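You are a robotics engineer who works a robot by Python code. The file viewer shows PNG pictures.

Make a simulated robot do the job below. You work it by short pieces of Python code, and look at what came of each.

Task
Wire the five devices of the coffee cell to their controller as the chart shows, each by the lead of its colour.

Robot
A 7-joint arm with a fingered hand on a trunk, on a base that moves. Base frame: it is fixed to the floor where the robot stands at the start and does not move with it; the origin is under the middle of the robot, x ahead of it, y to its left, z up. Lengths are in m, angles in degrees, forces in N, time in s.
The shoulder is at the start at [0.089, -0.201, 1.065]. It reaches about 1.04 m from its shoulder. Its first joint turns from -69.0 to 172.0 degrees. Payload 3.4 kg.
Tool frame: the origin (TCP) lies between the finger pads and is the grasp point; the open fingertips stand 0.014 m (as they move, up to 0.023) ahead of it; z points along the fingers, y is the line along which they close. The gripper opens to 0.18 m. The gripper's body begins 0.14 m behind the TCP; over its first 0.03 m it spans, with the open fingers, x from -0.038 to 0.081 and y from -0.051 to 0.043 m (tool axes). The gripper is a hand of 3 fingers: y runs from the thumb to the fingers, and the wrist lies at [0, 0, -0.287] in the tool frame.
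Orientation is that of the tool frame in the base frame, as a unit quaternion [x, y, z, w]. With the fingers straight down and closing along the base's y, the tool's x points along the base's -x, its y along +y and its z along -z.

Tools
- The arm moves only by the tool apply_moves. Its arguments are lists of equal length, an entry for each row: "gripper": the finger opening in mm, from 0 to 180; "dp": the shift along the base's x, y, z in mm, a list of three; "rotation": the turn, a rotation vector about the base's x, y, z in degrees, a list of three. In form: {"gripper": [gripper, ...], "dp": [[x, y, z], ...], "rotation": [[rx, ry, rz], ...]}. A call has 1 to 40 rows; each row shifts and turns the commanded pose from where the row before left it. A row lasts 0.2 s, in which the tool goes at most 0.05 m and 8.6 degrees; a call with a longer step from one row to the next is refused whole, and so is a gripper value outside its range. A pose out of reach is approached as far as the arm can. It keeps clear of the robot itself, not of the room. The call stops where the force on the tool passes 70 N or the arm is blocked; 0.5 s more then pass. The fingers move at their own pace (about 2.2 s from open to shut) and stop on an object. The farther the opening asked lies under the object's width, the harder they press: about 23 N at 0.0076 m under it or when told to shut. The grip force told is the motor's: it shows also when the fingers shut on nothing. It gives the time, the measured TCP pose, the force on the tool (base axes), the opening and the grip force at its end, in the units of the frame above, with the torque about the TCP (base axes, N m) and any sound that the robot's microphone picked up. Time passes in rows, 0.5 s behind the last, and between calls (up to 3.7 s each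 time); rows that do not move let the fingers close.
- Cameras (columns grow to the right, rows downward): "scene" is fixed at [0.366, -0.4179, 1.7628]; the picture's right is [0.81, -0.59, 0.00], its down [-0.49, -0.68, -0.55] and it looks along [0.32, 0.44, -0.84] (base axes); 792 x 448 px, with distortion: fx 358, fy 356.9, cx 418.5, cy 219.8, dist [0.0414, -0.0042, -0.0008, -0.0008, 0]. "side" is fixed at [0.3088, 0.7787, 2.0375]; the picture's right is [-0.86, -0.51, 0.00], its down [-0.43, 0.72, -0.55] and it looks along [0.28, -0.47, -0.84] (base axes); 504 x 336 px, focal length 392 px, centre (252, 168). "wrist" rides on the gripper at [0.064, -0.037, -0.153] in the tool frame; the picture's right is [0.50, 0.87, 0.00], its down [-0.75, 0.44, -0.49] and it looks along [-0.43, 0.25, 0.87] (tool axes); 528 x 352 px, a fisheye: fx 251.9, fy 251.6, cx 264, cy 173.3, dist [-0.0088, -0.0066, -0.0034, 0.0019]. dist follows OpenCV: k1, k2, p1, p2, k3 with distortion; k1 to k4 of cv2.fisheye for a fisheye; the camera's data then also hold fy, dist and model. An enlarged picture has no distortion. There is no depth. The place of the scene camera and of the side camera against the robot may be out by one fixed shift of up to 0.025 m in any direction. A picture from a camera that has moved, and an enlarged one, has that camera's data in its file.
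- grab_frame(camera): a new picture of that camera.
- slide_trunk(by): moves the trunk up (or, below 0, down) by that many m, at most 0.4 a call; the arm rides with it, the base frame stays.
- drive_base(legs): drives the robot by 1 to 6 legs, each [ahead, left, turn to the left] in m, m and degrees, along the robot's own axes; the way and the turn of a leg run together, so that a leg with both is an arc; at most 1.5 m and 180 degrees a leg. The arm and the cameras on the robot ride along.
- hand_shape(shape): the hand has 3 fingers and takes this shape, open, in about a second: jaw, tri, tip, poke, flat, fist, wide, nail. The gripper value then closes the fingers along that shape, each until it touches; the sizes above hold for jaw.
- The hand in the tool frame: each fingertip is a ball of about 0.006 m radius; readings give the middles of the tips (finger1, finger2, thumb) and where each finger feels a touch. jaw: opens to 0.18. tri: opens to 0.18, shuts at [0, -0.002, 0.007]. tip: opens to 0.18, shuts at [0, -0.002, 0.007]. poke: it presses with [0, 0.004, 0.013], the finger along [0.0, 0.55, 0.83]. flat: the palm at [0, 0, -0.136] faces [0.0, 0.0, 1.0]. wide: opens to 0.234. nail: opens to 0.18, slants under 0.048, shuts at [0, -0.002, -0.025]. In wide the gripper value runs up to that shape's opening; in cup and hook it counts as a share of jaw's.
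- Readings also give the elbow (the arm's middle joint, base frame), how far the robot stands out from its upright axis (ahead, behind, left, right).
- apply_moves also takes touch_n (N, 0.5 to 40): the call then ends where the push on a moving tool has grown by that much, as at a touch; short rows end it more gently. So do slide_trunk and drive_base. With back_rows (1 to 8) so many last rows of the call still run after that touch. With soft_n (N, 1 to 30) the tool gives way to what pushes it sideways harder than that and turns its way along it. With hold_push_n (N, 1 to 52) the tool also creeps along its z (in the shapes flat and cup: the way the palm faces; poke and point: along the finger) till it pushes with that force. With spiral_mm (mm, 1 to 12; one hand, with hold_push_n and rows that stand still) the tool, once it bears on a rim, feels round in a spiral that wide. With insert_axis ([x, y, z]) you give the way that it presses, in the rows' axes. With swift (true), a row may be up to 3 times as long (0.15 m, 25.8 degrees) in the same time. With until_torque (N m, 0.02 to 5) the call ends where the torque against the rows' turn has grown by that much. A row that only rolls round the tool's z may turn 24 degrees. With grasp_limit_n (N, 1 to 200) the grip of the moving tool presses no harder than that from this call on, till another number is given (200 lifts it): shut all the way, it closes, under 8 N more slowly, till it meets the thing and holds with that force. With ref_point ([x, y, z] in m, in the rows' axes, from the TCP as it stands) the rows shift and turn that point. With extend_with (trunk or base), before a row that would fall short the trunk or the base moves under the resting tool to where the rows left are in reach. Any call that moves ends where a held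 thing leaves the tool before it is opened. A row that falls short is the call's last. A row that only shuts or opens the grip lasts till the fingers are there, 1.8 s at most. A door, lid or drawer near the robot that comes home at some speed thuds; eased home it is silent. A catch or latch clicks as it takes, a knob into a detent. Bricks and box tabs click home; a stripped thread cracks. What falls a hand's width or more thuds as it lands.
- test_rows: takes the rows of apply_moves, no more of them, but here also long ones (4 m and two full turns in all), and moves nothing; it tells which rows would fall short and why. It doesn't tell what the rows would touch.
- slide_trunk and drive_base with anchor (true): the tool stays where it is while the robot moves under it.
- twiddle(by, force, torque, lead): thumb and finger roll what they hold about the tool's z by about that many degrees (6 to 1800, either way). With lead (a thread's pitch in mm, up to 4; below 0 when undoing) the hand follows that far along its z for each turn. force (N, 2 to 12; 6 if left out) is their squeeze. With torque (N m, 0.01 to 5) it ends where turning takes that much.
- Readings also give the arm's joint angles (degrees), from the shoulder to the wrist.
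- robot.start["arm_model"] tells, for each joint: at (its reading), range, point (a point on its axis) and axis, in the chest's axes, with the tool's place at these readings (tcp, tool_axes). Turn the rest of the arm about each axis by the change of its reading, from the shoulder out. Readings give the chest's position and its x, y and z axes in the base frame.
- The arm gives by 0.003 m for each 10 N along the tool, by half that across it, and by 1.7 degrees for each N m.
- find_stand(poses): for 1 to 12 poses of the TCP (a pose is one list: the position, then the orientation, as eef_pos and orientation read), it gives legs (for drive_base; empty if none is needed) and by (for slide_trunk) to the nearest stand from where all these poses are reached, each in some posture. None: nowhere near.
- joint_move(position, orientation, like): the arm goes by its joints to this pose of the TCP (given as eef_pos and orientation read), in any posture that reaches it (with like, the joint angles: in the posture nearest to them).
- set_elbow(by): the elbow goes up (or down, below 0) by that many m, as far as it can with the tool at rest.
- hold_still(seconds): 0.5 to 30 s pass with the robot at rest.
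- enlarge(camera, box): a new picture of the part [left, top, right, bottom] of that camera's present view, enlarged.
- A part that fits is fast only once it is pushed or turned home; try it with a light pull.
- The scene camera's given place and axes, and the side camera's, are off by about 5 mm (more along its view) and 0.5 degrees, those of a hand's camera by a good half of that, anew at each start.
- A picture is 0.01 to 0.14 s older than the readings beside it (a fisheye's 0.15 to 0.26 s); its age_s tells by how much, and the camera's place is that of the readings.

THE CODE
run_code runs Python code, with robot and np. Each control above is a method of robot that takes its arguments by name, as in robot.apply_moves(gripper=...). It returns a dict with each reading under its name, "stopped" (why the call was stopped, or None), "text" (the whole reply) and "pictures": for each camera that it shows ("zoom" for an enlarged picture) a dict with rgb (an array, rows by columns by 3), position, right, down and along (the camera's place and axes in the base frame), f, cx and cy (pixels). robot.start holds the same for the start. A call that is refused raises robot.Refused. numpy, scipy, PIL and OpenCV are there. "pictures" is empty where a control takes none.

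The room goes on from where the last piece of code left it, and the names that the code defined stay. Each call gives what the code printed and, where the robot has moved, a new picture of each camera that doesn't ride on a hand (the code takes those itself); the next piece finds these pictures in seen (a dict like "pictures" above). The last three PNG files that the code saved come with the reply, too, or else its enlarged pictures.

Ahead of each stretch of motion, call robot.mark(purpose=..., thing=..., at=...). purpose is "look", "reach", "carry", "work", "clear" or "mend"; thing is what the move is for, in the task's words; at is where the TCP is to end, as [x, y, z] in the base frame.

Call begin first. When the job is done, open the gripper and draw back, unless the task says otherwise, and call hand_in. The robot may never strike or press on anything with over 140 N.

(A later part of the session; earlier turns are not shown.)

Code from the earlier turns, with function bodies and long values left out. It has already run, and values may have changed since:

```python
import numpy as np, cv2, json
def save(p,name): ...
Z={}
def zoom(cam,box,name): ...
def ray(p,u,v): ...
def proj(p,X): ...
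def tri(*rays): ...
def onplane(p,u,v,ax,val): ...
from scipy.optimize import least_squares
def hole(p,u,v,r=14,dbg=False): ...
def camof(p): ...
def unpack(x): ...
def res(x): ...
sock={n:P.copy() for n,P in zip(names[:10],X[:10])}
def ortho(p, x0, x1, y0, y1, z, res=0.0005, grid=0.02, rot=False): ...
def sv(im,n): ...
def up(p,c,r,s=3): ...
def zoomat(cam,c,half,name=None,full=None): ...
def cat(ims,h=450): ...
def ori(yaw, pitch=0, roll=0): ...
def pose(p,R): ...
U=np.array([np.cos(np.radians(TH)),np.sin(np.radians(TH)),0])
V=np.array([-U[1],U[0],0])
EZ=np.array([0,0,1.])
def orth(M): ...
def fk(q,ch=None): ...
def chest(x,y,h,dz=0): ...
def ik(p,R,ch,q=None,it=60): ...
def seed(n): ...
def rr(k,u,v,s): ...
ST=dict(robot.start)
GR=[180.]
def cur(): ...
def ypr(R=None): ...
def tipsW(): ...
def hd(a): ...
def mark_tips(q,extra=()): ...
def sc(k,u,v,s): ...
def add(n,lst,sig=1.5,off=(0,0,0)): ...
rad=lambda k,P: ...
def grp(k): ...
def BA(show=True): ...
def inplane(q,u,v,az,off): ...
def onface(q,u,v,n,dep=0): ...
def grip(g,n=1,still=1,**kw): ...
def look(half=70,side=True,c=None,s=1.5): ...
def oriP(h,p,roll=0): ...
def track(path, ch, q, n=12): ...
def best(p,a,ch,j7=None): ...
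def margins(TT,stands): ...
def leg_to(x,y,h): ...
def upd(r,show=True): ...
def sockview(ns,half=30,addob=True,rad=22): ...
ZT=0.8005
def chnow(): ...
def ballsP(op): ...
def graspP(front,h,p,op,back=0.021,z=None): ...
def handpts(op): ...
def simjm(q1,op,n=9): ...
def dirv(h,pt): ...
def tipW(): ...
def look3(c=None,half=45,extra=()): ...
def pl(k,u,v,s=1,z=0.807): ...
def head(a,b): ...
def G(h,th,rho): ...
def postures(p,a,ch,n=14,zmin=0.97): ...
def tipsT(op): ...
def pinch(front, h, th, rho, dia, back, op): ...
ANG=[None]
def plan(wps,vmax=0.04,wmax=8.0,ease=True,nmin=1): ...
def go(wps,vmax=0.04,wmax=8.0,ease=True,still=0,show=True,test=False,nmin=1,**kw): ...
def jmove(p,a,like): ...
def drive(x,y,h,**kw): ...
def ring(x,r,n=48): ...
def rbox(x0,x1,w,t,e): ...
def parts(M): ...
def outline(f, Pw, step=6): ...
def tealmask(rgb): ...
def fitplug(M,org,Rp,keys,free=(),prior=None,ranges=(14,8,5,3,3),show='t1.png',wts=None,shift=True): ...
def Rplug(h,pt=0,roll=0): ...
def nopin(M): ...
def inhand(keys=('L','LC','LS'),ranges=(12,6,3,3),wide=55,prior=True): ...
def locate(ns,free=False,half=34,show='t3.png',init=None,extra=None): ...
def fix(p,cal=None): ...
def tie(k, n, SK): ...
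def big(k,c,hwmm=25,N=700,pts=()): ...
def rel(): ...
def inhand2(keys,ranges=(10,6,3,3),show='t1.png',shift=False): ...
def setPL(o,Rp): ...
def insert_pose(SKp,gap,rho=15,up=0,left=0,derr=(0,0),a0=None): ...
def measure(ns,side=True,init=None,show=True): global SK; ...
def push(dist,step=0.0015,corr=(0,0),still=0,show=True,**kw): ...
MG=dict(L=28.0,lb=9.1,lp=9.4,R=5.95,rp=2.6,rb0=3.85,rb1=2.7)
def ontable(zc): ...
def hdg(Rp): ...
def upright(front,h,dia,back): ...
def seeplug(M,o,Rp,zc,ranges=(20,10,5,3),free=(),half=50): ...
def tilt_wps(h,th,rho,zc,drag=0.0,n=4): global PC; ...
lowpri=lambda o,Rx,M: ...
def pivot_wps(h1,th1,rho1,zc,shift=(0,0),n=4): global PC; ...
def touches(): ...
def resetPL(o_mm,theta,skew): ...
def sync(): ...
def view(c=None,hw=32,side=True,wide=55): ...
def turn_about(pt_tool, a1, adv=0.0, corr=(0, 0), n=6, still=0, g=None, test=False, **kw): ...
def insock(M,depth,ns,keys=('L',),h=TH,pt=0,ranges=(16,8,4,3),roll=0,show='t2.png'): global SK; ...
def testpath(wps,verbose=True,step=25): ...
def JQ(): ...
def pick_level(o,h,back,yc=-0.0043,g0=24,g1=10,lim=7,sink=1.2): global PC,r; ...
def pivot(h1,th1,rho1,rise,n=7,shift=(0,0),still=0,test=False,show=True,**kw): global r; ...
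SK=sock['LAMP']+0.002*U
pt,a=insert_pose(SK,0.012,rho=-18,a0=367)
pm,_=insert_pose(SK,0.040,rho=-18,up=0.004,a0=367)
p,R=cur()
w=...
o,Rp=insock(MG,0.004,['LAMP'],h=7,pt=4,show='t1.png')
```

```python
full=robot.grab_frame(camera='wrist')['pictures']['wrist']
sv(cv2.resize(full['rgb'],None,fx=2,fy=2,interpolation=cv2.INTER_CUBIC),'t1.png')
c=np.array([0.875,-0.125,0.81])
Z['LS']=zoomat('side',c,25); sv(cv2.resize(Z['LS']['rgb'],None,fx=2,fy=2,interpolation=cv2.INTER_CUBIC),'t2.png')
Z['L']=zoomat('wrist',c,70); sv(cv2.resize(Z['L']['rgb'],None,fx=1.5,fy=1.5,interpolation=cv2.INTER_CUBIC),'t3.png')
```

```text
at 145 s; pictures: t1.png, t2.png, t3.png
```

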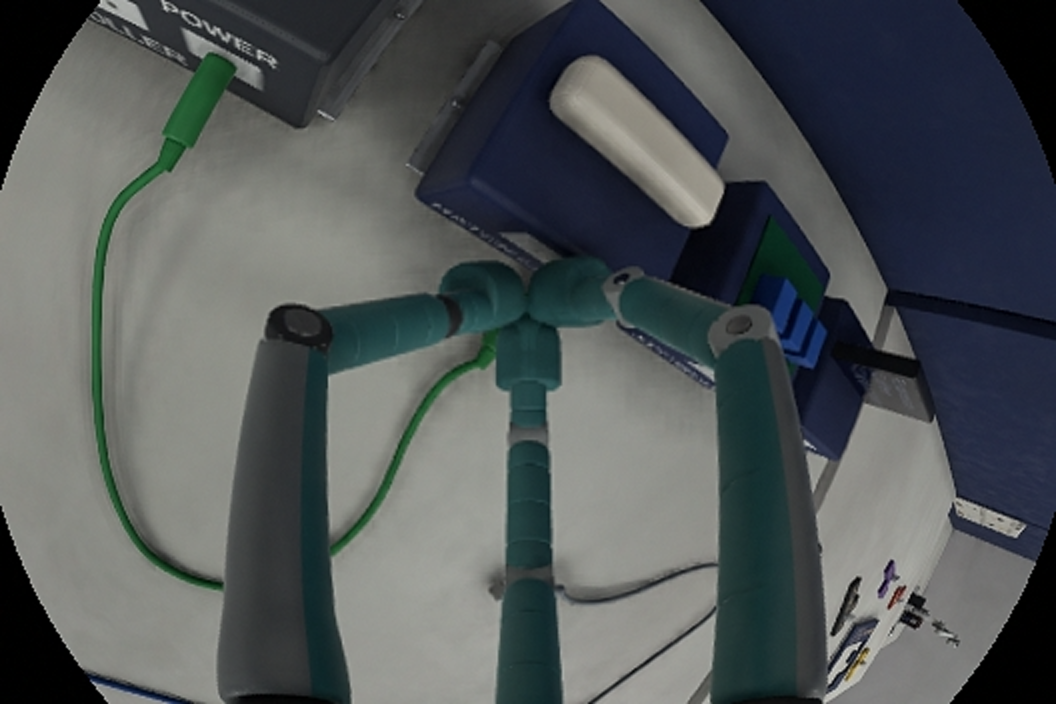

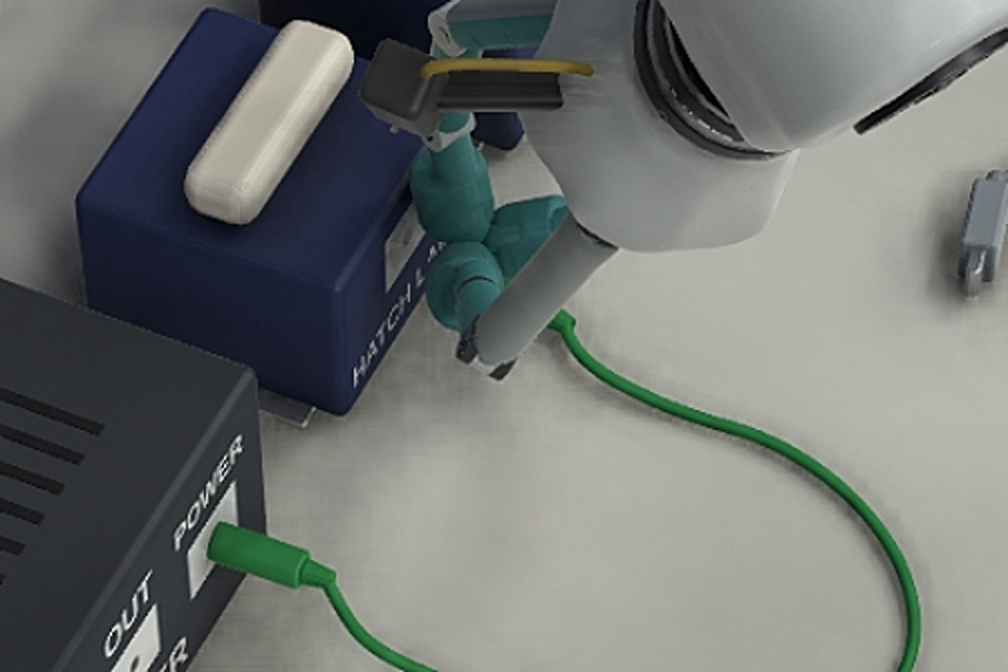

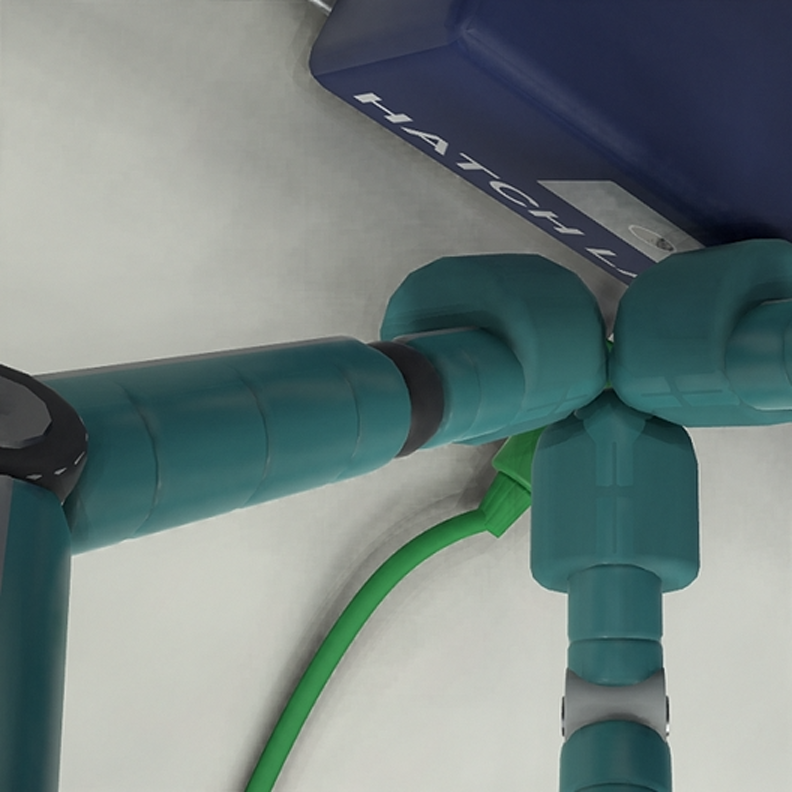

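```python
b=pl('L',492,526,1.5,ZT+0.006); c2=pl('L',612,342,1.5,ZT+0.008); print(b,c2, pl('LS',570,326,2,ZT+0.006))
h0=-3
oA,RA,_=fitplug(MG,b+0.037*hd(h0),Rplug(h0),['L'],prior=ontable(ZT+0.00595),ranges=(10,6,3))
print('front to face',(sock['LAMP']-oA)@U,(oA-sock['LAMP'])@V)
```

```text
[ 0.8657 -0.1475  0.8065] [ 0.9025 -0.147   0.8085] [ 0.8643 -0.1449  0.8065]
front [ 0.9018 -0.1503  0.8065] heading 354.3 pitch -0.0  pts [18] med res 0.12 offs mm [] {}
front to face 0.010802045084243683 -0.024521789045850846
at 145 s; pictures: t1.png
```

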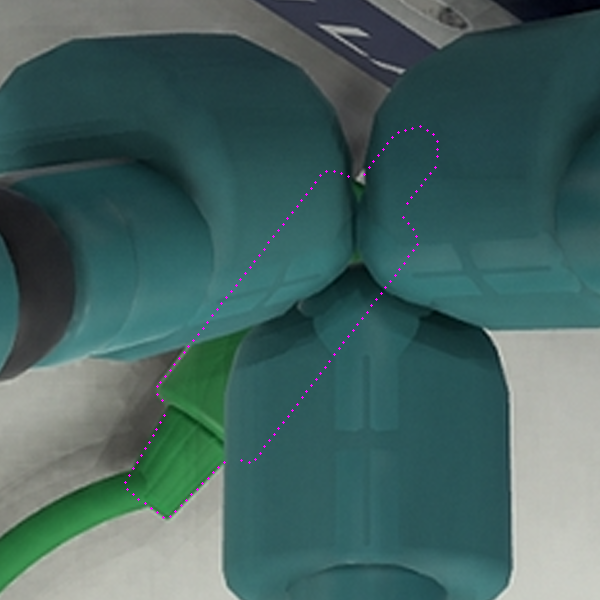

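```python
def uv(P,n): d=np.array(P)-sock[n]; return np.round([d@U*1000,d@V*1000,d[2]*1000],1)
print('front-left bottom',uv(pl('L',312,78,1.5,ZT),'LAMP'), uv(pl('LS',345,415,2,ZT),'LAMP'),'top',uv(pl('LS',335,287,2,ZT+0.06),'LAMP'))
Z['WF']=full; print('front-right bottom',uv(pl('WF',632,335,2,ZT),'LAMP'),'relay',uv(pl('WF',637,340,2,ZT),'LAMP'))
BOX={'CTRL':('VIDEO',0.125,0.039),'LAMP':('LAMP',0.041,0.021),'RELAY':('RELAY',0.041,0.021),'SCREEN':('SCREEN',0.041,0.021),'CODE':('CODE',0.041,0.021),'CUP':('CUP',0.041,0.021)}
def handpts(rho=(7.5,7.5,13),tips=None):
    out=[]
    for i,az in enumerate((30,150,-90)):
        e=np.array([np.cos(np.radians(az)),np.sin(np.radians(az)),0]); t=e*rho[i]+[0,0,6] if tips is None else np.array(tips[i])*1000; r0=t@e
        j=e*(r0*0.9+27.8)+[0,0,-25.5]; k=e*(58+0.45*r0)+[0,0,-73]; b=e*38+[0,0,-140]
        for s in np.linspace(0,1,12): out.append(np.r_[t+(j-t)*s,6+5*s,i])
        for s in np.linspace(0,1,10)[1:]: out.append(np.r_[j+(k-j)*s,11,i]); out.append(np.r_[k+(b-k)*s,12,i])
    out=np.array(out); out[:,:4]/=1000; return out
def clear(p,a,rho=(7.5,7.5,13),tips=None,face=0.002):
    H=handpts(rho,tips); P=np.array(p)+ori(*a).apply(H[:,:3]); res={}
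    for n,(s,hw,top) in BOX.items():
        d=P-sock[s]; q=np.c_[np.maximum(np.maximum(face-d@U,d@U-0.08),0),np.maximum(np.abs(d@V)-hw,0),np.maximum(d[:,2]-top,0)]; c=np.linalg.norm(q,axis=1)-H[:,3]
        if c.min()<0.02: res[n]=(round(c.min()*1000,1),int(H[c.argmin(),4]))
    c=P[:,2]-ZT-H[:,3]; m=H[:,3]>0.0075; res['table']=round(c[m].min()*1000,1); return res
print('check with the POWER contact',clear([0.8748,0.0013,0.8468],G(367.5,25.5,-17.9),tips=[[0.0015,0.0061,0.0053],[-0.0047,0.0039,0.0044],[-0.0006,-0.0129,0.006]]))
for th in (0,5,10,15):
  for ln in (0,6):
    a=G(354.3,th,ln); c=oA-0.017*hd(354.3); c[2]=ZT+0.0075; t=c-ori(*a).apply([0,-0.0043,0.007]); print(th,ln,clear(t,a,(18,18,18)),clear(t,a))
```

```text
front-left bottom [  1.7  40.  -39.9] [  1.9  41.5 -39.9] top [ 2.1 43.7 20.1]
front-right bottom [  2.6 -92.3 -39.9] relay [  1.9 -97.1 -39.9]
check with the POWER contact {'CTRL': (np.float64(-0.4), 0), 'table': np.float64(36.1)}
0 0 {'LAMP': (np.float64(-0.5), 0), 'RELAY': (np.float64(6.1), 0), 'table': np.float64(12.1)} {'LAMP': (np.float64(-2.3), 0), 'RELAY': (np.float64(10.5), 0), 'table': np.float64(12.1)}
0 6 {'LAMP': (np.float64(1.4), 0), 'RELAY': (np.float64(-0.5), 0), 'table': np.float64(10.2)} {'LAMP': (np.float64(0.6), 0), 'RELAY': (np.float64(3.3), 0), 'table': np.float64(10.7)}
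5 0 {'LAMP': (np.float64(0.2), 0), 'RELAY': (np.float64(8.3), 0), 'table': np.float64(10.0)} {'LAMP': (np.float64(-0.9), 0), 'RELAY': (np.float64(12.7), 0), 'table': np.float64(10.8)}
5 6 {'LAMP': (np.float64(2.4), 0), 'RELAY': (np.float64(1.5), 0), 'table': np.float64(8.1)} {'LAMP': (np.float64(2.1), 0), 'RELAY': (np.float64(5.6), 0), 'table': np.float64(9.4)}
10 0 {'LAMP': (np.float64(1.2), 0), 'RELAY': (np.float64(10.3), 0), 'table': np.float64(7.8)} {'LAMP': (np.float64(1.2), 0), 'RELAY': (np.float64(15.2), 0), 'table': np.float64(9.3)}
10 6 {'LAMP': (np.float64(3.7), 0), 'RELAY': (np.float64(3.5), 0), 'table': np.float64(5.9)} {'LAMP': (np.float64(4.0), 0), 'RELAY': (np.float64(8.4), 0), 'table': np.float64(7.9)}
15 0 {'LAMP': (np.float64(2.5), 0), 'RELAY': (np.float64(12.6), 0), 'table': np.float64(5.6)} {'LAMP': (np.float64(3.9), 0), 'RELAY': (np.float64(18.3), 0), 'table': np.float64(7.8)}
15 6 {'LAMP': (np.float64(5.3), 0), 'RELAY': (np.float64(6.5), 0), 'table': np.float64(3.6)} {'LAMP': (np.float64(6.4), 0), 'RELAY': (np.float64(12.5), 0), 'table': np.float64(6.4)}
at 145 s; pictures: none, as the robot has not moved
```

```python
def grasp_pose(o,h,back,th=0,ln=0,dz=0.0):
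    a=G(h,th,ln); c=np.array(o,float)-back*hd(h); c[2]=ZT+0.0075+dz; return c-ori(*a).apply([0,-0.0043,0.007]),a
def pathclear(w,rho=(18,18,18),**kw):
    rows,Q=plan(w,**kw); worst={}
    for q in Q:
        for k,v in clear(q[:3],q[3:6],(6+q[6]/2,)*3 if rho is None else rho).items():
            v=v[0] if isinstance(v,tuple) else v; worst[k]=min(worst.get(k,99),float(v))
    return worst
t,a=grasp_pose(oA,354.3,0.018,10,4,0.016)
p,R=cur(); GR[0]=10
w=[(p-0.012*U-0.004*V,G(364,25,-12),16),(t-0.008*U+[0,0,0.008],G(356,14,0),24),(t,a,24)]
print(pathclear(w,None,vmax=0.015,wmax=6))
robot.mark(purpose="mend",thing="green lead's second plug",at=t.tolist())
if go(w,vmax=0.015,wmax=6,test=True):
    r=go(w,vmax=0.015,wmax=6,still=3,grasp_limit_n=7)
    sync(); oA,RA,_=seeplug(MG,oA,RA,ZT+0.00595); setPL(oA,RA)
```

```text
{'LAMP': 3.4, 'table': 22.5, 'RELAY': 11.4}
7 every row is in reach
stopped: None | ypr [174.3  -9.8  -4.3]
clock: 147.0
eef_pos: [0.8826, -0.1521, 0.8311]
ft_force: [0.3, 0.3, 0.0]
mean force: [-0.04, 0.3, 0.16]
moment: [0.05, 0.0, 0.05]
opening: 0.0245
grasp_force: 0.0
fingertips: [[0.016, 0.0095, 0.0069], [-0.0155, 0.0087, 0.0069], [0.0004, -0.0186, 0.0075]]
joint angles: [-44.5, 122.9, 48.5, 81.0, -75.4, 70.1, -43.9]
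elbow: [0.5733, -0.4097, 1.1752]
robot x, y, heading: [0.1072, -0.0529, 22.8]
sync: moved [-1.1  0.7 -1.6] deg 0.16
front [ 0.9021 -0.1473  0.8065] heading 355.0 pitch 0.0  pts [127] med res 0.41 offs mm [] {}
tool: front [15.709  -4.3334 26.546 ] theta 9.9 skew -0.6 | tips behind front [ 3.3 34.3 18.2] tips above axis [19.4 14.  16.1]
at 147 s; pictures: scene, side, t1.png
```

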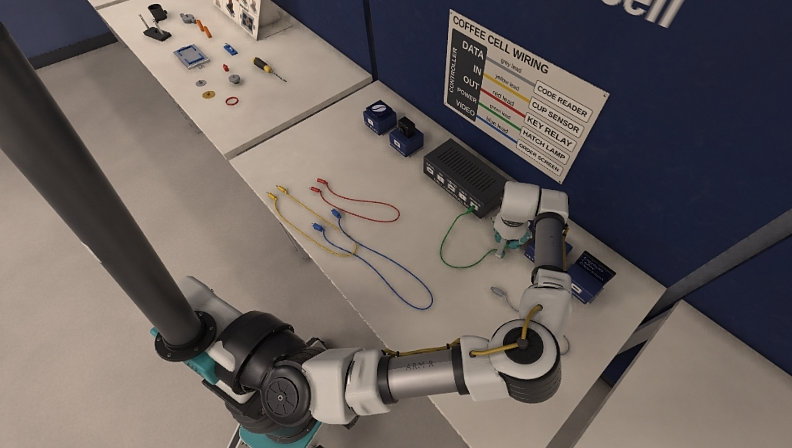

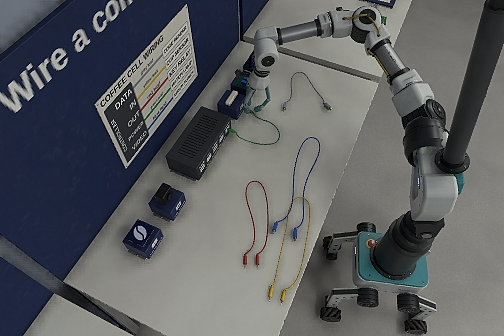

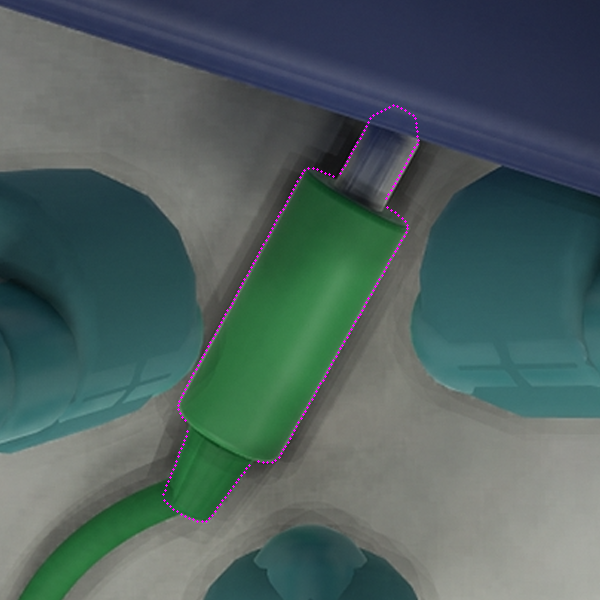

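```python
for th,ln in ((8,3),(10,3),(10,5),(12,4)):
    t,a=grasp_pose(oA,355,0.017,th,ln,0.002); t2,_=grasp_pose(oA,355,0.017,th,ln,0.0); print(th,ln,clear(t,a,(18,18,18)),clear(t2,a))
def depth():
    T_=np.array(ST['fingertips'])*1000; line=[l for l in r['text'].split('\n') if l.startswith('touch')]
    if not line: print('no touch'); return
    tt=eval(line[0][6:].replace('-,','None,').replace('-]','None]'))
    o=[None if t is None else round(t[2]*1000-T_[i,2],1) for i,t in enumerate(tt)]; print('touch below tip centre',[None if x is None else float(x) for x in o],'mean',None if None in o else round(((o[0]+o[1])/2+o[2])/2,2))
```

```text
8 3 {'LAMP': (np.float64(-0.8), 0), 'RELAY': (np.float64(9.6), 0), 'table': np.float64(9.8)} {'LAMP': (np.float64(-0.7), 0), 'RELAY': (np.float64(13.2), 0), 'table': np.float64(9.2)}
10 3 {'LAMP': (np.float64(-0.3), 0), 'RELAY': (np.float64(10.4), 0), 'table': np.float64(8.9)} {'LAMP': (np.float64(0.3), 0), 'RELAY': (np.float64(14.3), 0), 'table': np.float64(8.6)}
10 5 {'LAMP': (np.float64(0.6), 0), 'RELAY': (np.float64(8.1), 0), 'table': np.float64(8.2)} {'LAMP': (np.float64(1.1), 0), 'RELAY': (np.float64(11.9), 0), 'table': np.float64(8.2)}
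12 4 {'LAMP': (np.float64(0.8), 0), 'RELAY': (np.float64(10.1), 0), 'table': np.float64(7.6)} {'LAMP': (np.float64(1.8), 0), 'RELAY': (np.float64(14.3), 0), 'table': np.float64(7.8)}
at 147 s; pictures: none, as the robot has not moved
```

```python
t,a=grasp_pose(oA-0.001*hd(355+90),353.5,0.0168,11,3.5,0.0); print(clear(t+[0,0,0.003],a,(18,18,18)),clear(t,a))
r=go([(t+[0,0,0.008],a,24),(t-[0,0,0.002],a,24)],vmax=0.005,touch_n=2.5,ease=False)
r=robot.apply_moves(gripper=[19.5,15,10,10,10,10,10,10],dp=[[0,0,-0.8],[0,0,-1.0],[0,0,-1.2],[0,0,-1.2],[0,0,-1.0]]+[[0,0,0]]*3,rotation=[[0,0,0]]*8,grasp_limit_n=6); GR[0]=10; upd(r); depth()
sync(); oA,RA,_=seeplug(MG,oA,RA,ZT+0.00595); setPL(oA,RA)
```

```text
{'LAMP': (np.float64(1.6), 0), 'RELAY': (np.float64(9.5), 0), 'table': np.float64(9.3)} {'LAMP': (np.float64(2.1), 0), 'RELAY': (np.float64(13.4), 0), 'table': np.float64(8.2)}
stopped: stopped in row 4: the force on the tool changed by as much as was asked; the commanded pose now lies on the row's line, as far along as the tool got | ypr [173.3 -11.   -3.3]
clock: 148.6
eef_pos: [0.8842, -0.151, 0.8165]
ft_force: [0.3, 0.1, 2.3]
moment: [-0.01, 0.03, -0.01]
opening: 0.0245
grasp_force: 0.0
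fingertips: [[0.016, 0.0095, 0.0069], [-0.0153, 0.01, 0.0078], [0.0004, -0.0186, 0.0075]]
touch: [-, [-0.0166, 0.0052, 0.0142], -]
joint angles: [-46.1, 123.1, 49.1, 81.8, -78.0, 68.9, -41.1]
elbow: [0.5769, -0.41, 1.1709]
robot x, y, heading: [0.1072, -0.0529, 22.8]
stopped: None | ypr [173.3 -11.3  -3.5]
clock: 150.5
eef_pos: [0.883, -0.1505, 0.8174]
ft_force: [-1.4, -1.7, 9.2]
mean force: [-1.48, -1.69, 9.19]
moment: [0.06, -0.02, 0.05]
opening: 0.0156
grasp_force: 5.7
fingertips: [[0.0076, 0.0058, 0.0062], [-0.007, 0.0064, 0.0045], [0.0002, -0.0119, 0.006]]
touch: [[0.0094, 0.0013, 0.0115], [-0.0084, 0.0021, 0.0071], [0.0008, -0.0091, 0.0083]]
joint angles: [-46.3, 123.1, 49.0, 81.7, -78.0, 68.4, -41.1]
elbow: [0.576, -0.4052, 1.1675]
robot x, y, heading: [0.1072, -0.0529, 22.8]
touch below tip centre [5.3, 2.6, 2.3] mean 3.12
sync: moved [ 2.8 -1.9 -1.4] deg 0.16
front [ 0.9036 -0.1484  0.8064] heading 356.3 pitch 0.0  pts [45] med res 0.28 offs mm [] {}
tool: front [14.9067 -5.3946 13.1557] theta 11.6 skew -3.0 | tips behind front [ 9.1 23.8 15.5] tips above axis [5.3 4.1 4. ]
at 151 s; pictures: scene, side, t1.png
```

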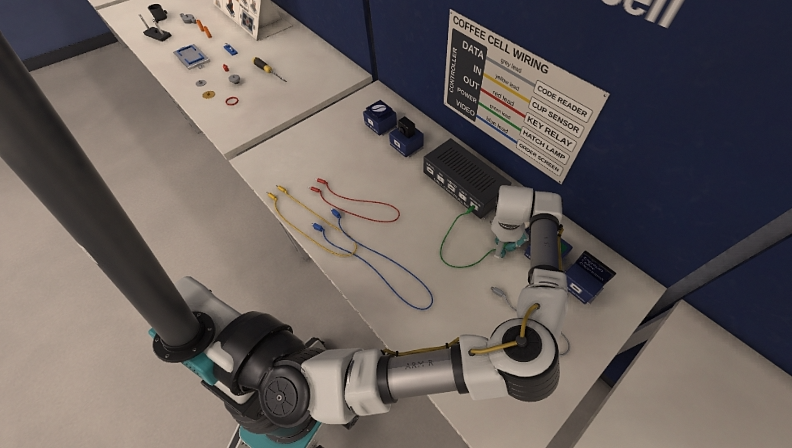

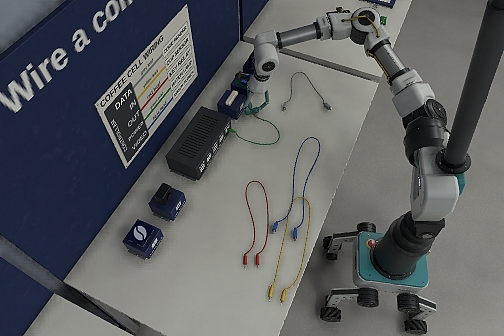

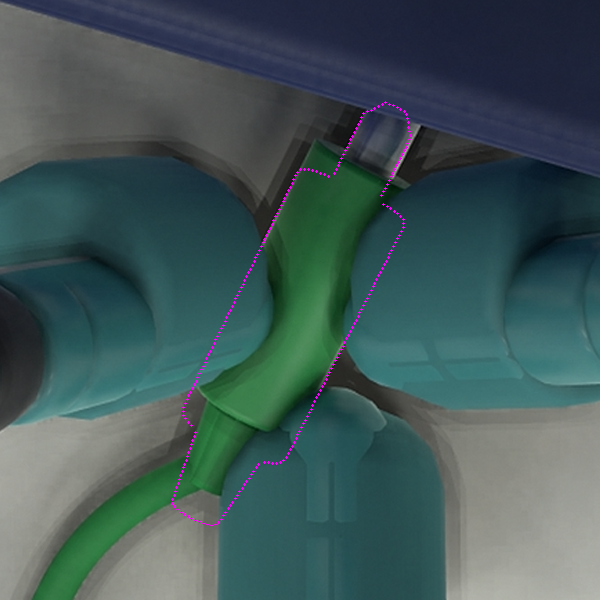

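```python
T_=np.array(ST['fingertips']); PC=(T_[2]+T_[:2].mean(0))/2
# draw back first, straighten in the later rows
a0=np.array(ANG[0],float); a1=np.array(G(362,0,1.5),float); s_=np.array([0,0.12,0.35,0.6,0.82,0.95,1]); t_=np.array([0,0,0.1,0.35,0.65,0.9,1]); z_=np.array([0,2,2,2,1.8,1.6,1.5])
rows=dict(gripper=[10]*8,dp=[],rotation=[])
for i in range(6):
    Ra,Rb=ori(*(a0+(a1-a0)*t_[i])),ori(*(a0+(a1-a0)*t_[i+1]))
    rows['dp'].append(((Ra.apply(PC)-Rb.apply(PC))*1000+(-U*33+V*6)*(s_[i+1]-s_[i])+EZ*(z_[i+1]-z_[i])).tolist()); rows['rotation'].append(np.degrees((Rb*Ra.inv()).as_rotvec()).tolist())
rows['dp']+=[[0,0,0]]*2; rows['rotation']+=[[0,0,0]]*2
print(robot.test_rows(**rows)['text'].split('\n')[0])
robot.mark(purpose="mend",thing="green lead's second plug",at=(cur()[0]-0.033*U+0.006*V).tolist())
r=robot.apply_moves(**rows); upd(r); ANG[0]=a1; depth()
sync(); p,R=cur(); oA,RA,_=seeplug(MG,np.r_[(p+R.apply([0.018,-0.004,0]))[:2],ZT+0.006],Rplug(362),ZT+0.00595,ranges=(30,16,8,4,3)); setPL(oA,RA)
```

```text
every row is in reach
stopped: None | ypr [-178.3   -0.2   -1.4]
clock: 152.2
eef_pos: [0.8523, -0.1467, 0.8173]
ft_force: [0.6, 0.1, 5.0]
mean force: [1.38, 0.22, 4.95]
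moment: [0.0, -0.04, -0.04]
opening: 0.0151
grasp_force: 4.9
fingertips: [[0.0081, 0.0049, 0.0067], [-0.0088, 0.0037, 0.0058], [0.0001, -0.0132, 0.0076]]
touch: [[0.0088, 0.0013, 0.0115], [-0.0073, 0.0008, 0.0074], [-0.0002, -0.0091, 0.0088]]
joint angles: [-48.4, 126.0, 49.5, 76.3, -69.1, 77.3, -54.7]
elbow: [0.5892, -0.3902, 1.1683]
robot x, y, heading: [0.1072, -0.0529, 22.8]
touch below tip centre [4.8, 1.6, 1.2] mean 2.2
sync: moved [-0.7 -1.5 -0.2] deg 0.26
front [ 0.8718 -0.1409  0.8065] heading 4.8 pitch -0.0  pts [70] med res 0.31 offs mm [] {}
tool: front [20.3048 -6.3129 10.9268] theta 0.5 skew -2.9 | tips behind front [12.8 29.6 19.9] tips above axis [4.1 4.9 3.1]
at 152 s; pictures: scene, side, t1.png
```

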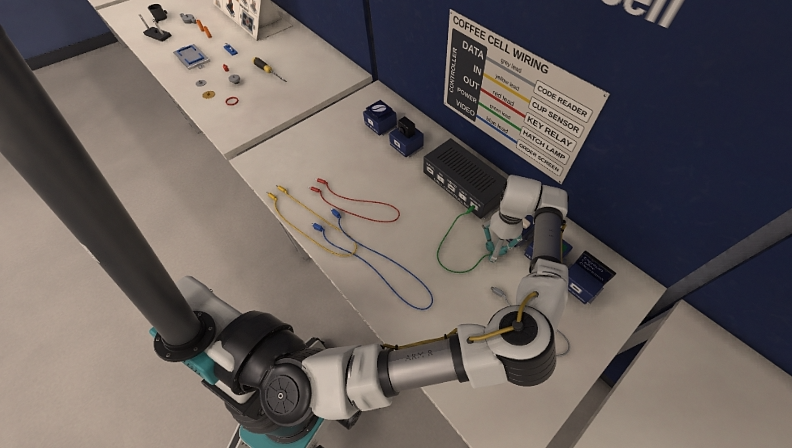

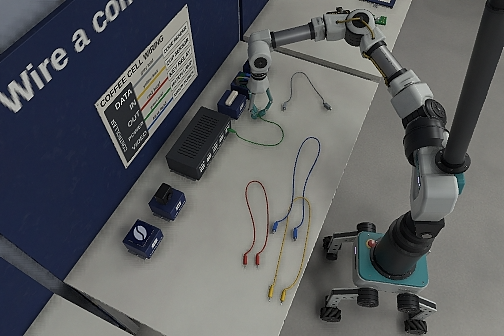

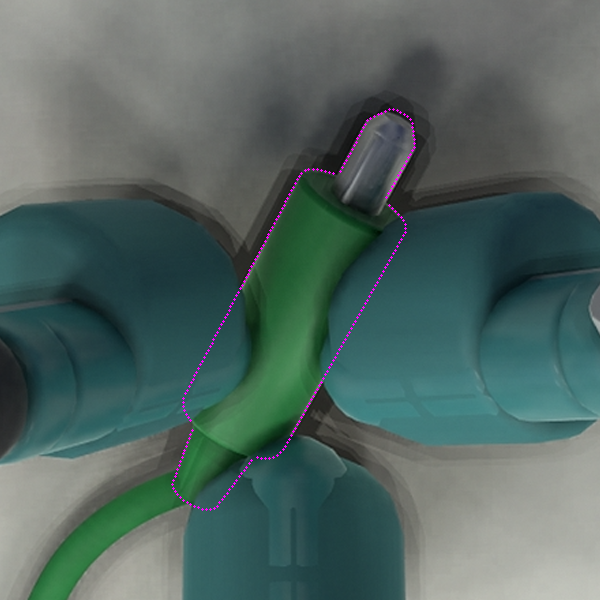

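```python
p,R=cur()
t,a=grasp_pose(oA,364.8,0.0168,0,1.5,0.0); print(t-p,clear(t,a,(17.5,17.5,17.5)))
r=go([(p,None,22.5),(t+[0,0,0.002],a,22.5),(t-[0,0,0.003],a,22.5)],vmax=0.003,ease=False,show=True,still=1)
```

```text
[ 0.0038  0.0014 -0.0022] {'LAMP': (np.float64(2.1), 0), 'table': np.float64(11.7)}
stopped: None | ypr [-175.5    0.3   -1.4]
clock: 154.3
eef_pos: [0.855, -0.1466, 0.8126]
ft_force: [-0.4, -1.9, 8.7]
moment: [-0.05, 0.06, 0.0]
opening: 0.0238
grasp_force: 0.1
fingertips: [[0.0097, 0.0061, 0.005], [-0.0127, 0.0059, 0.006], [-0.0006, -0.0161, 0.0066]]
touch: [[0.0086, 0.0078, 0.0117], [-0.0117, 0.0094, 0.0132], [0.0005, -0.0173, 0.0129]]
joint angles: [-49.5, 126.7, 49.5, 74.5, -68.2, 77.4, -58.6]
elbow: [0.5895, -0.3888, 1.1651]
robot x, y, heading: [0.1072, -0.0529, 22.8]
at 154 s; pictures: scene, side
```

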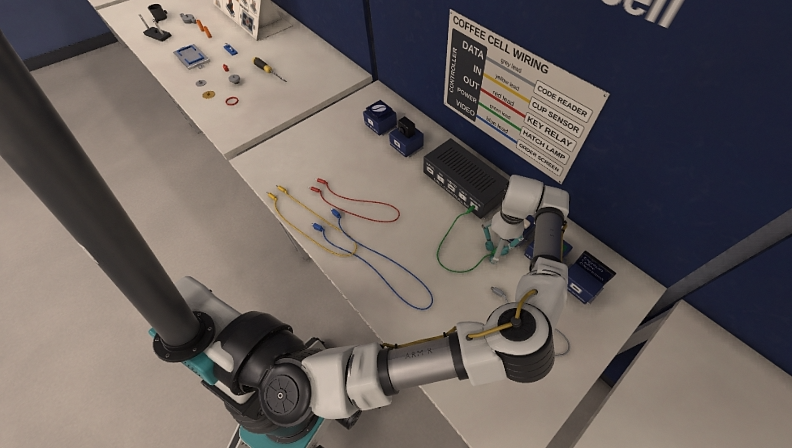

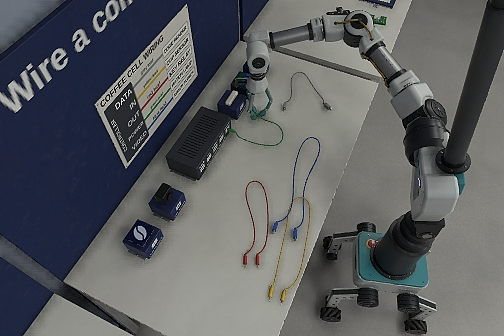

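```python
r=grip(9,n=3,still=3,grasp_limit_n=9); depth()
T_=np.array(ST['fingertips']); PC=(T_[2]+T_[:2].mean(0))/2
sync(); oA,RA,_=seeplug(MG,oA,RA,ZT+0.00595); setPL(oA,RA)
```

```text
stopped: None | ypr [-175.5    0.3   -1.5]
clock: 156.7
eef_pos: [0.8552, -0.1462, 0.8123]
ft_force: [-0.8, -1.1, 6.6]
mean force: [-1.13, -0.74, 8.39]
moment: [0.05, 0.04, 0.02]
opening: 0.0184
grasp_force: 8.9
fingertips: [[0.0059, 0.0038, 0.0048], [-0.0088, 0.0053, 0.005], [0.0002, -0.014, 0.0063]]
touch: [[0.0048, 0.0006, 0.0063], [-0.0066, 0.0033, 0.0073], [0.0014, -0.0119, 0.0085]]
joint angles: [-49.6, 126.6, 49.5, 74.5, -68.1, 77.2, -58.7]
elbow: [0.5929, -0.3877, 1.1679]
robot x, y, heading: [0.1073, -0.0529, 22.8]
touch below tip centre [1.5, 2.3, 2.2] mean 2.05
sync: moved [ 0.5 -1.4 -0.6] deg 0.24
front [ 0.8721 -0.1407  0.8064] heading 5.0 pitch 0.0  pts [26] med res 0.46 offs mm [] {}
tool: front [16.9568 -5.379   5.3446] theta -0.1 skew -0.4 | tips behind front [11.1 25.8 16.7] tips above axis [ 0.6  0.4 -0.9]
at 157 s; pictures: scene, side, t1.png
```

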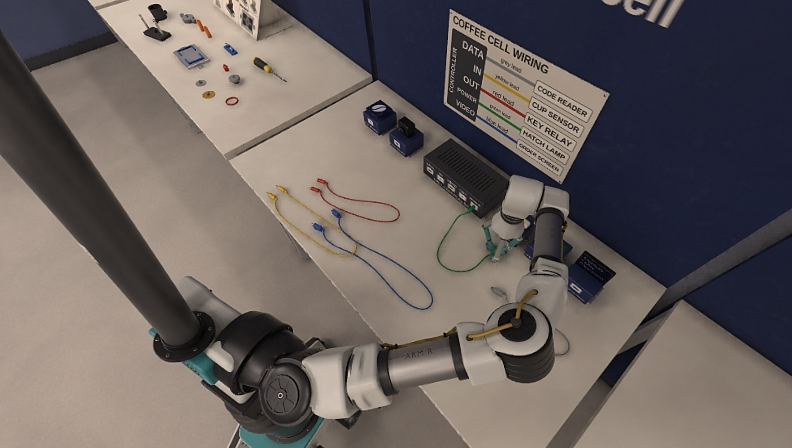

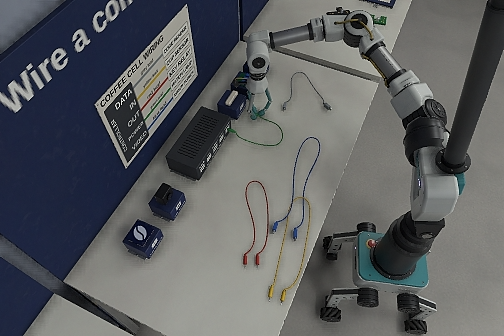

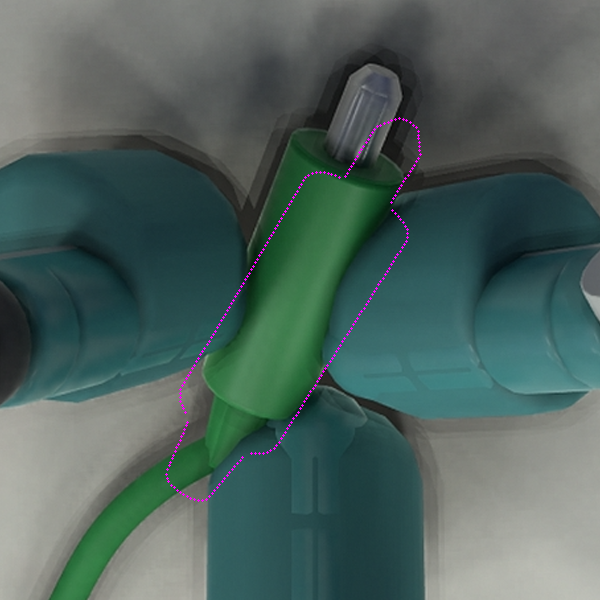

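```python
p,R=cur()
oA,RA,_=seeplug(MG,np.r_[(p+R.apply([0.021,-0.009,0]))[:2],ZT+0.006],Rplug(14),ZT+0.00595,ranges=(24,12,6,3)); setPL(oA,RA)
o2,R2,_=fitplug(MG,oA,RA,['L'],ranges=(6,4,3),show='t2.png'); setPL(o2,R2)
```

```text
front [ 0.8759 -0.1368  0.8064] heading 13.8 pitch 0.0  pts [73] med res 0.30 offs mm [] {}
tool: front [20.9978 -8.9236  5.4429] theta 0.1 skew -9.1 | tips behind front [16.9 31.7 19.7] tips above axis [ 0.6  0.4 -0.9]
front [ 0.8764 -0.1364  0.8095] heading 14.1 pitch 5.3  pts [74] med res 0.39 offs mm [] {}
tool: front [21.5503 -9.3754  2.3704] theta -5.2 skew -9.6 | tips behind front [17.8 32.5 20.5] tips above axis [-1.   0.1 -2. ]
at 157 s; pictures: t1.png, t2.png
```

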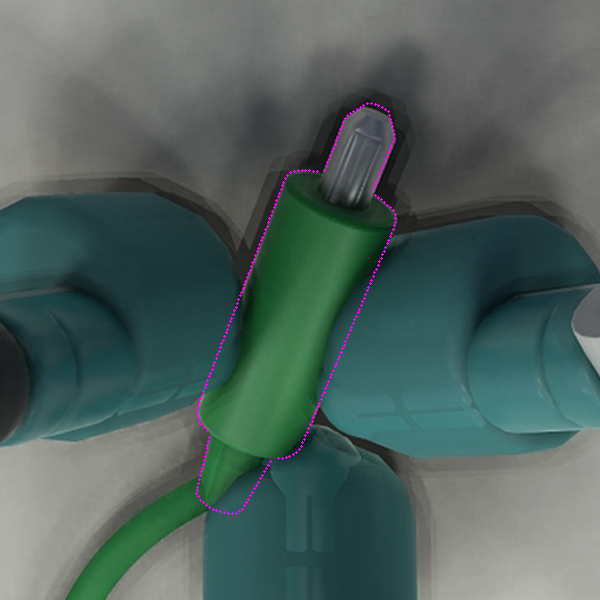

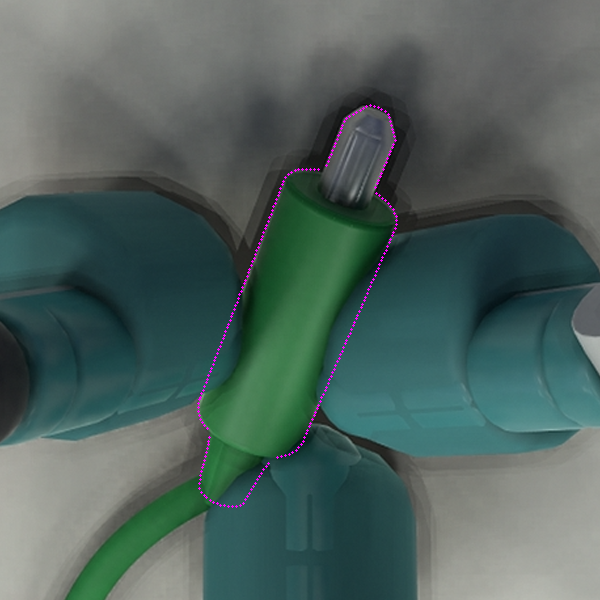

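```python
setPL(oA,RA)
robot.mark(purpose="carry",thing="green lead's second plug to HATCH LAMP",at=(sock['LAMP']-0.04*U+0.007*EZ).tolist())
pivot(362,8,0,0.0042,n=4,still=3); depth()
sync(); resetPL([21,-8.5,8],5,-9); inhand(keys=('L',),ranges=(20,10,5,3),prior=False)
```

```text
tool: front [20.9978 -8.9236  5.4429] theta 0.1 skew -9.1 | tips behind front [16.9 31.7 19.7] tips above axis [ 0.6  0.4 -0.9]
stopped: None | ypr [-178.3   -7.6   -0.1]
clock: 158.5
eef_pos: [0.8543, -0.146, 0.8143]
ft_force: [-0.2, 0.6, 1.2]
mean force: [-0.46, -0.15, 1.74]
moment: [0.03, 0.04, -0.01]
opening: 0.018
grasp_force: 6.5
fingertips: [[0.0077, 0.0028, 0.0048], [-0.0088, 0.0043, 0.0061], [0.0004, -0.0161, 0.0053]]
touch: [[0.0069, -0.0015, 0.0072], [-0.0086, -0.0001, 0.0078], [-0.0002, -0.0119, 0.0066]]
joint angles: [-45.0, 124.0, 47.5, 83.9, -76.2, 71.7, -48.2]
elbow: [0.5769, -0.4043, 1.1759]
robot x, y, heading: [0.1073, -0.0529, 22.8]
touch below tip centre [2.4, 1.7, 1.3] mean 1.67
sync: moved [ 1.1 -1.8 -1.7] deg 0.23
tool: front [21.  -8.5  8. ] theta 5.0 skew -9.0 | tips behind front [15.1 31.5 19.3] tips above axis [ 2.  -0.7  0.9]
front [ 0.8771 -0.1357  0.8107] heading 12.9 pitch 9.0  pts [70] med res 0.44 offs mm [] {}
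tool: front [ 21.7333 -11.3377   4.8015] theta -1.5 skew -10.9 | tips behind front [16.4 33.  20.1] tips above axis [ 0.4 -0.5  0.1]
at 159 s; pictures: scene, side, t1.png
```

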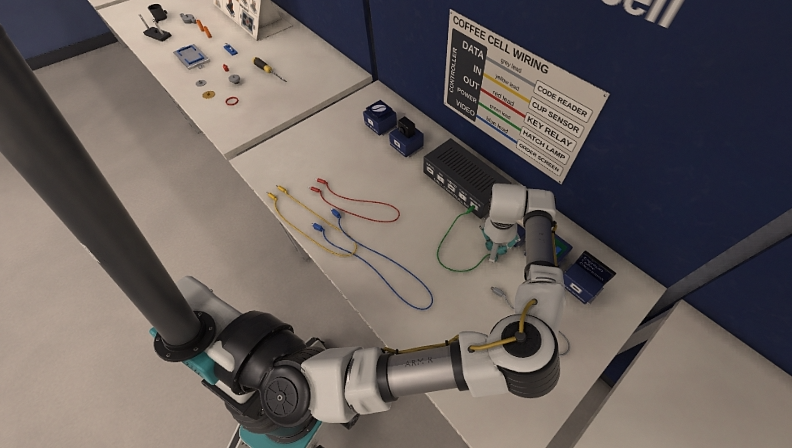

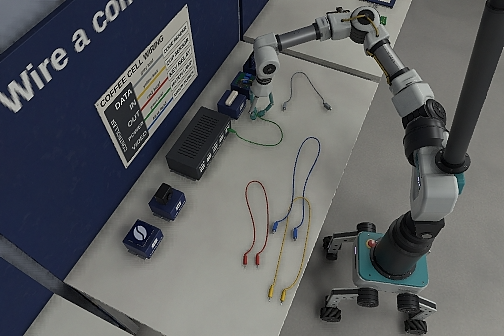

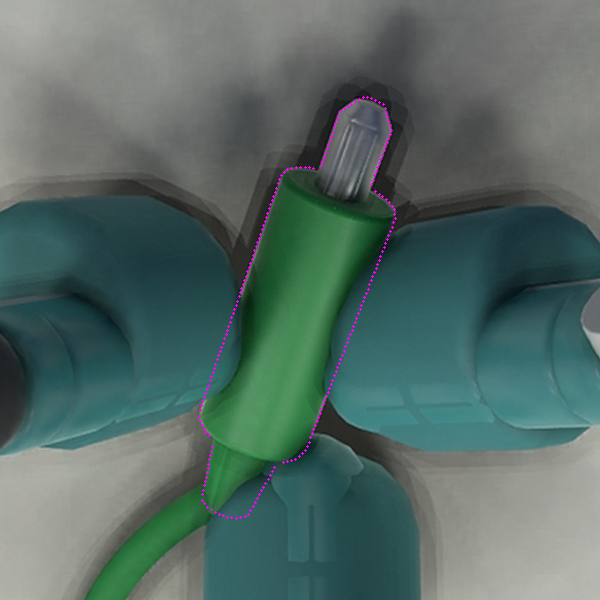

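```python
def whatif(theta,rho,skew,piv,back,n,depth_=0.0):
    d=np.array([np.cos(np.radians(theta))*np.cos(np.radians(skew)),np.sin(np.radians(skew)),np.sin(np.radians(theta))*np.cos(np.radians(skew))]); o=np.array(piv)+back*d
    x=least_squares(lambda x:ori(*G(x[0],x[1],rho)).apply(d)-U,[366,20]).x; a=G(x[0],x[1],rho); t=sock[n]+0.0015*U-ori(*a).apply(o)
    return np.round(x,1),clear(t,a,tips=ST['fingertips'])
for th in (0,5,10,15,20):
    for rho in (-15,-30,-40): print(th,rho,whatif(th,rho,-11,[0.0015,-0.0074,0.0055],0.0205,'LAMP'))
for th in (10,15,20,25):
    for rho in (-20,-35): print('CTRL',th,rho,whatif(th,rho,-11,[0.0015,-0.0074,0.0055],0.0205,'OUT'))
```

```text
0 -15 (array([354.9,   3. ]), {'LAMP': (np.float64(-2.9), 0), 'table': np.float64(38.3)})
0 -30 (array([353.6,   6.4]), {'CTRL': (np.float64(8.3), 2), 'LAMP': (np.float64(-0.9), 0), 'table': np.float64(32.7)})
0 -40 (array([351.9,   9.4]), {'CTRL': (np.float64(1.6), 2), 'LAMP': (np.float64(-0.0), 0), 'table': np.float64(28.9)})
5 -15 (array([354.9,   8. ]), {'LAMP': (np.float64(-0.5), 0), 'table': np.float64(38.1)})
5 -30 (array([353.6,  11.4]), {'CTRL': (np.float64(12.5), 2), 'LAMP': (np.float64(1.1), 0), 'table': np.float64(32.5)})
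5 -40 (array([351.9,  14.4]), {'CTRL': (np.float64(8.6), 2), 'LAMP': (np.float64(1.8), 0), 'table': np.float64(28.6)})
10 -15 (array([354.9,  13. ]), {'LAMP': (np.float64(1.5), 0), 'table': np.float64(37.9)})
10 -30 (array([353.6,  16.4]), {'CTRL': (np.float64(17.7), 2), 'LAMP': (np.float64(3.0), 0), 'table': np.float64(32.2)})
10 -40 (array([351.9,  19.4]), {'CTRL': (np.float64(15.5), 2), 'LAMP': (np.float64(3.4), 0), 'table': np.float64(28.3)})
15 -15 (array([354.9,  18. ]), {'LAMP': (np.float64(3.6), 0), 'table': np.float64(37.5)})
15 -30 (array([353.6,  21.4]), {'LAMP': (np.float64(4.7), 0), 'table': np.float64(31.8)})
15 -40 (array([351.9,  24.4]), {'LAMP': (np.float64(5.0), 0), 'table': np.float64(27.7)})
20 -15 (array([354.9,  23. ]), {'LAMP': (np.float64(5.7), 0), 'table': np.float64(37.1)})
20 -30 (array([353.6,  26.4]), {'LAMP': (np.float64(6.5), 0), 'table': np.float64(31.4)})
20 -40 (array([351.9,  29.4]), {'LAMP': (np.float64(6.7), 0), 'table': np.float64(26.6)})
CTRL 10 -20 (array([354.6,  14.1]), {'CTRL': (np.float64(-6.0), 0), 'table': np.float64(36.0)})
CTRL 10 -35 (array([352.9,  17.8]), {'CTRL': (np.float64(-5.0), 0), 'table': np.float64(30.2)})
CTRL 15 -20 (array([354.6,  19.1]), {'CTRL': (np.float64(-2.8), 0), 'table': np.float64(35.6)})
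CTRL 15 -35 (array([352.9,  22.8]), {'CTRL': (np.float64(-2.0), 0), 'table': np.float64(29.9)})
CTRL 20 -20 (array([354.6,  24.1]), {'CTRL': (np.float64(0.4), 0), 'table': np.float64(35.2)})
CTRL 20 -35 (array([352.9,  27.8]), {'CTRL': (np.float64(1.1), 0), 'table': np.float64(29.4)})
CTRL 25 -20 (array([354.6,  29.1]), {'CTRL': (np.float64(3.7), 0), 'table': np.float64(34.7)})
CTRL 25 -35 (array([352.9,  32.8]), {'CTRL': (np.float64(4.0), 0), 'table': np.float64(29.0)})
at 159 s; pictures: none, as the robot has not moved
```

```python
SK=sock['LAMP']+0.0015*U
pt,a=insert_pose(SK,0.010,rho=-28,derr=(0,3),a0=355); pm,_=insert_pose(SK,0.024,rho=-28,derr=(0,3),up=-0.001,a0=355); print(pt,a,cur()[0])
p,R=cur()
w=[(p+np.array([-0.002,0.002,0.014]),np.array(ANG[0])*0.8+a*0.2,None),(pm,a,None),(pt,a,None)]
print(pathclear(w,(8,10,16),vmax=0.012,wmax=5))
if go(w,vmax=0.012,wmax=5,test=True):
    r=go(w,vmax=0.012,wmax=5,still=3,grasp_limit_n=14); depth()
    sync(); inhand(keys=('L',),ranges=(16,8,4,3),prior=False)
    measure(['LAMP'])
```

```text
[ 0.8689 -0.1328  0.8468] [172.3308  -7.868   28.    ] [ 0.8554 -0.1478  0.8126]
{'LAMP': 15.2, 'table': 7.4}
9 every row is in reach
stopped: None | ypr [172.2  -7.9  28. ]
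clock: 161.0
eef_pos: [0.8679, -0.132, 0.8488]
ft_force: [0.5, -0.8, -1.0]
mean force: [0.19, 0.19, -0.39]
moment: [0.02, -0.01, 0.01]
opening: 0.0185
grasp_force: 10.0
fingertips: [[0.0077, 0.0028, 0.0048], [-0.0088, 0.0043, 0.0061], [0.0, -0.0147, 0.0053]]
touch: [[0.0066, 0.0001, 0.0071], [-0.0069, -0.0002, 0.0068], [0.0009, -0.0115, 0.0067]]
joint angles: [-51.9, 146.7, 49.7, 67.2, -83.0, 94.4, -36.6]
elbow: [0.6289, -0.2625, 1.197]
robot x, y, heading: [0.1073, -0.0529, 22.8]
touch below tip centre [2.3, 0.7, 1.4] mean 1.45
sync: moved [ 0.8 -0.2 -1.6] deg 0.13
front [ 0.8914 -0.1292  0.838 ] heading 3.0 pitch 0.7  pts [66] med res 0.34 offs mm [] {}
tool: front [21.0971 -9.6521  8.3004] theta 2.3 skew -9.1 | tips behind front [15.3 31.8 20.1] tips above axis [3.  1.  2.1]
locate LAMP shift (in,left,up) mm [-4.83  0.28  0.54] turn deg [0.01 0.   0.05] size 30.1 21.9 med res 0.07 [14]
LS2 tied [-0.75  7.5 ] 4
front [ 0.8914 -0.1291  0.8381] heading 2.9 pitch 0.7  pts [65, 7] med res 0.32 offs mm [[-0.0, 0.0]] {}
tool: front [21.1439 -9.6955  8.1725] theta 2.3 skew -9.1 | tips behind front [15.4 31.8 20.2] tips above axis [2.8 0.9 2. ]
tip rel (in,left,up) [-4.6  -3.16 -2.74]
at 161 s; pictures: scene, side, t1.png
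```

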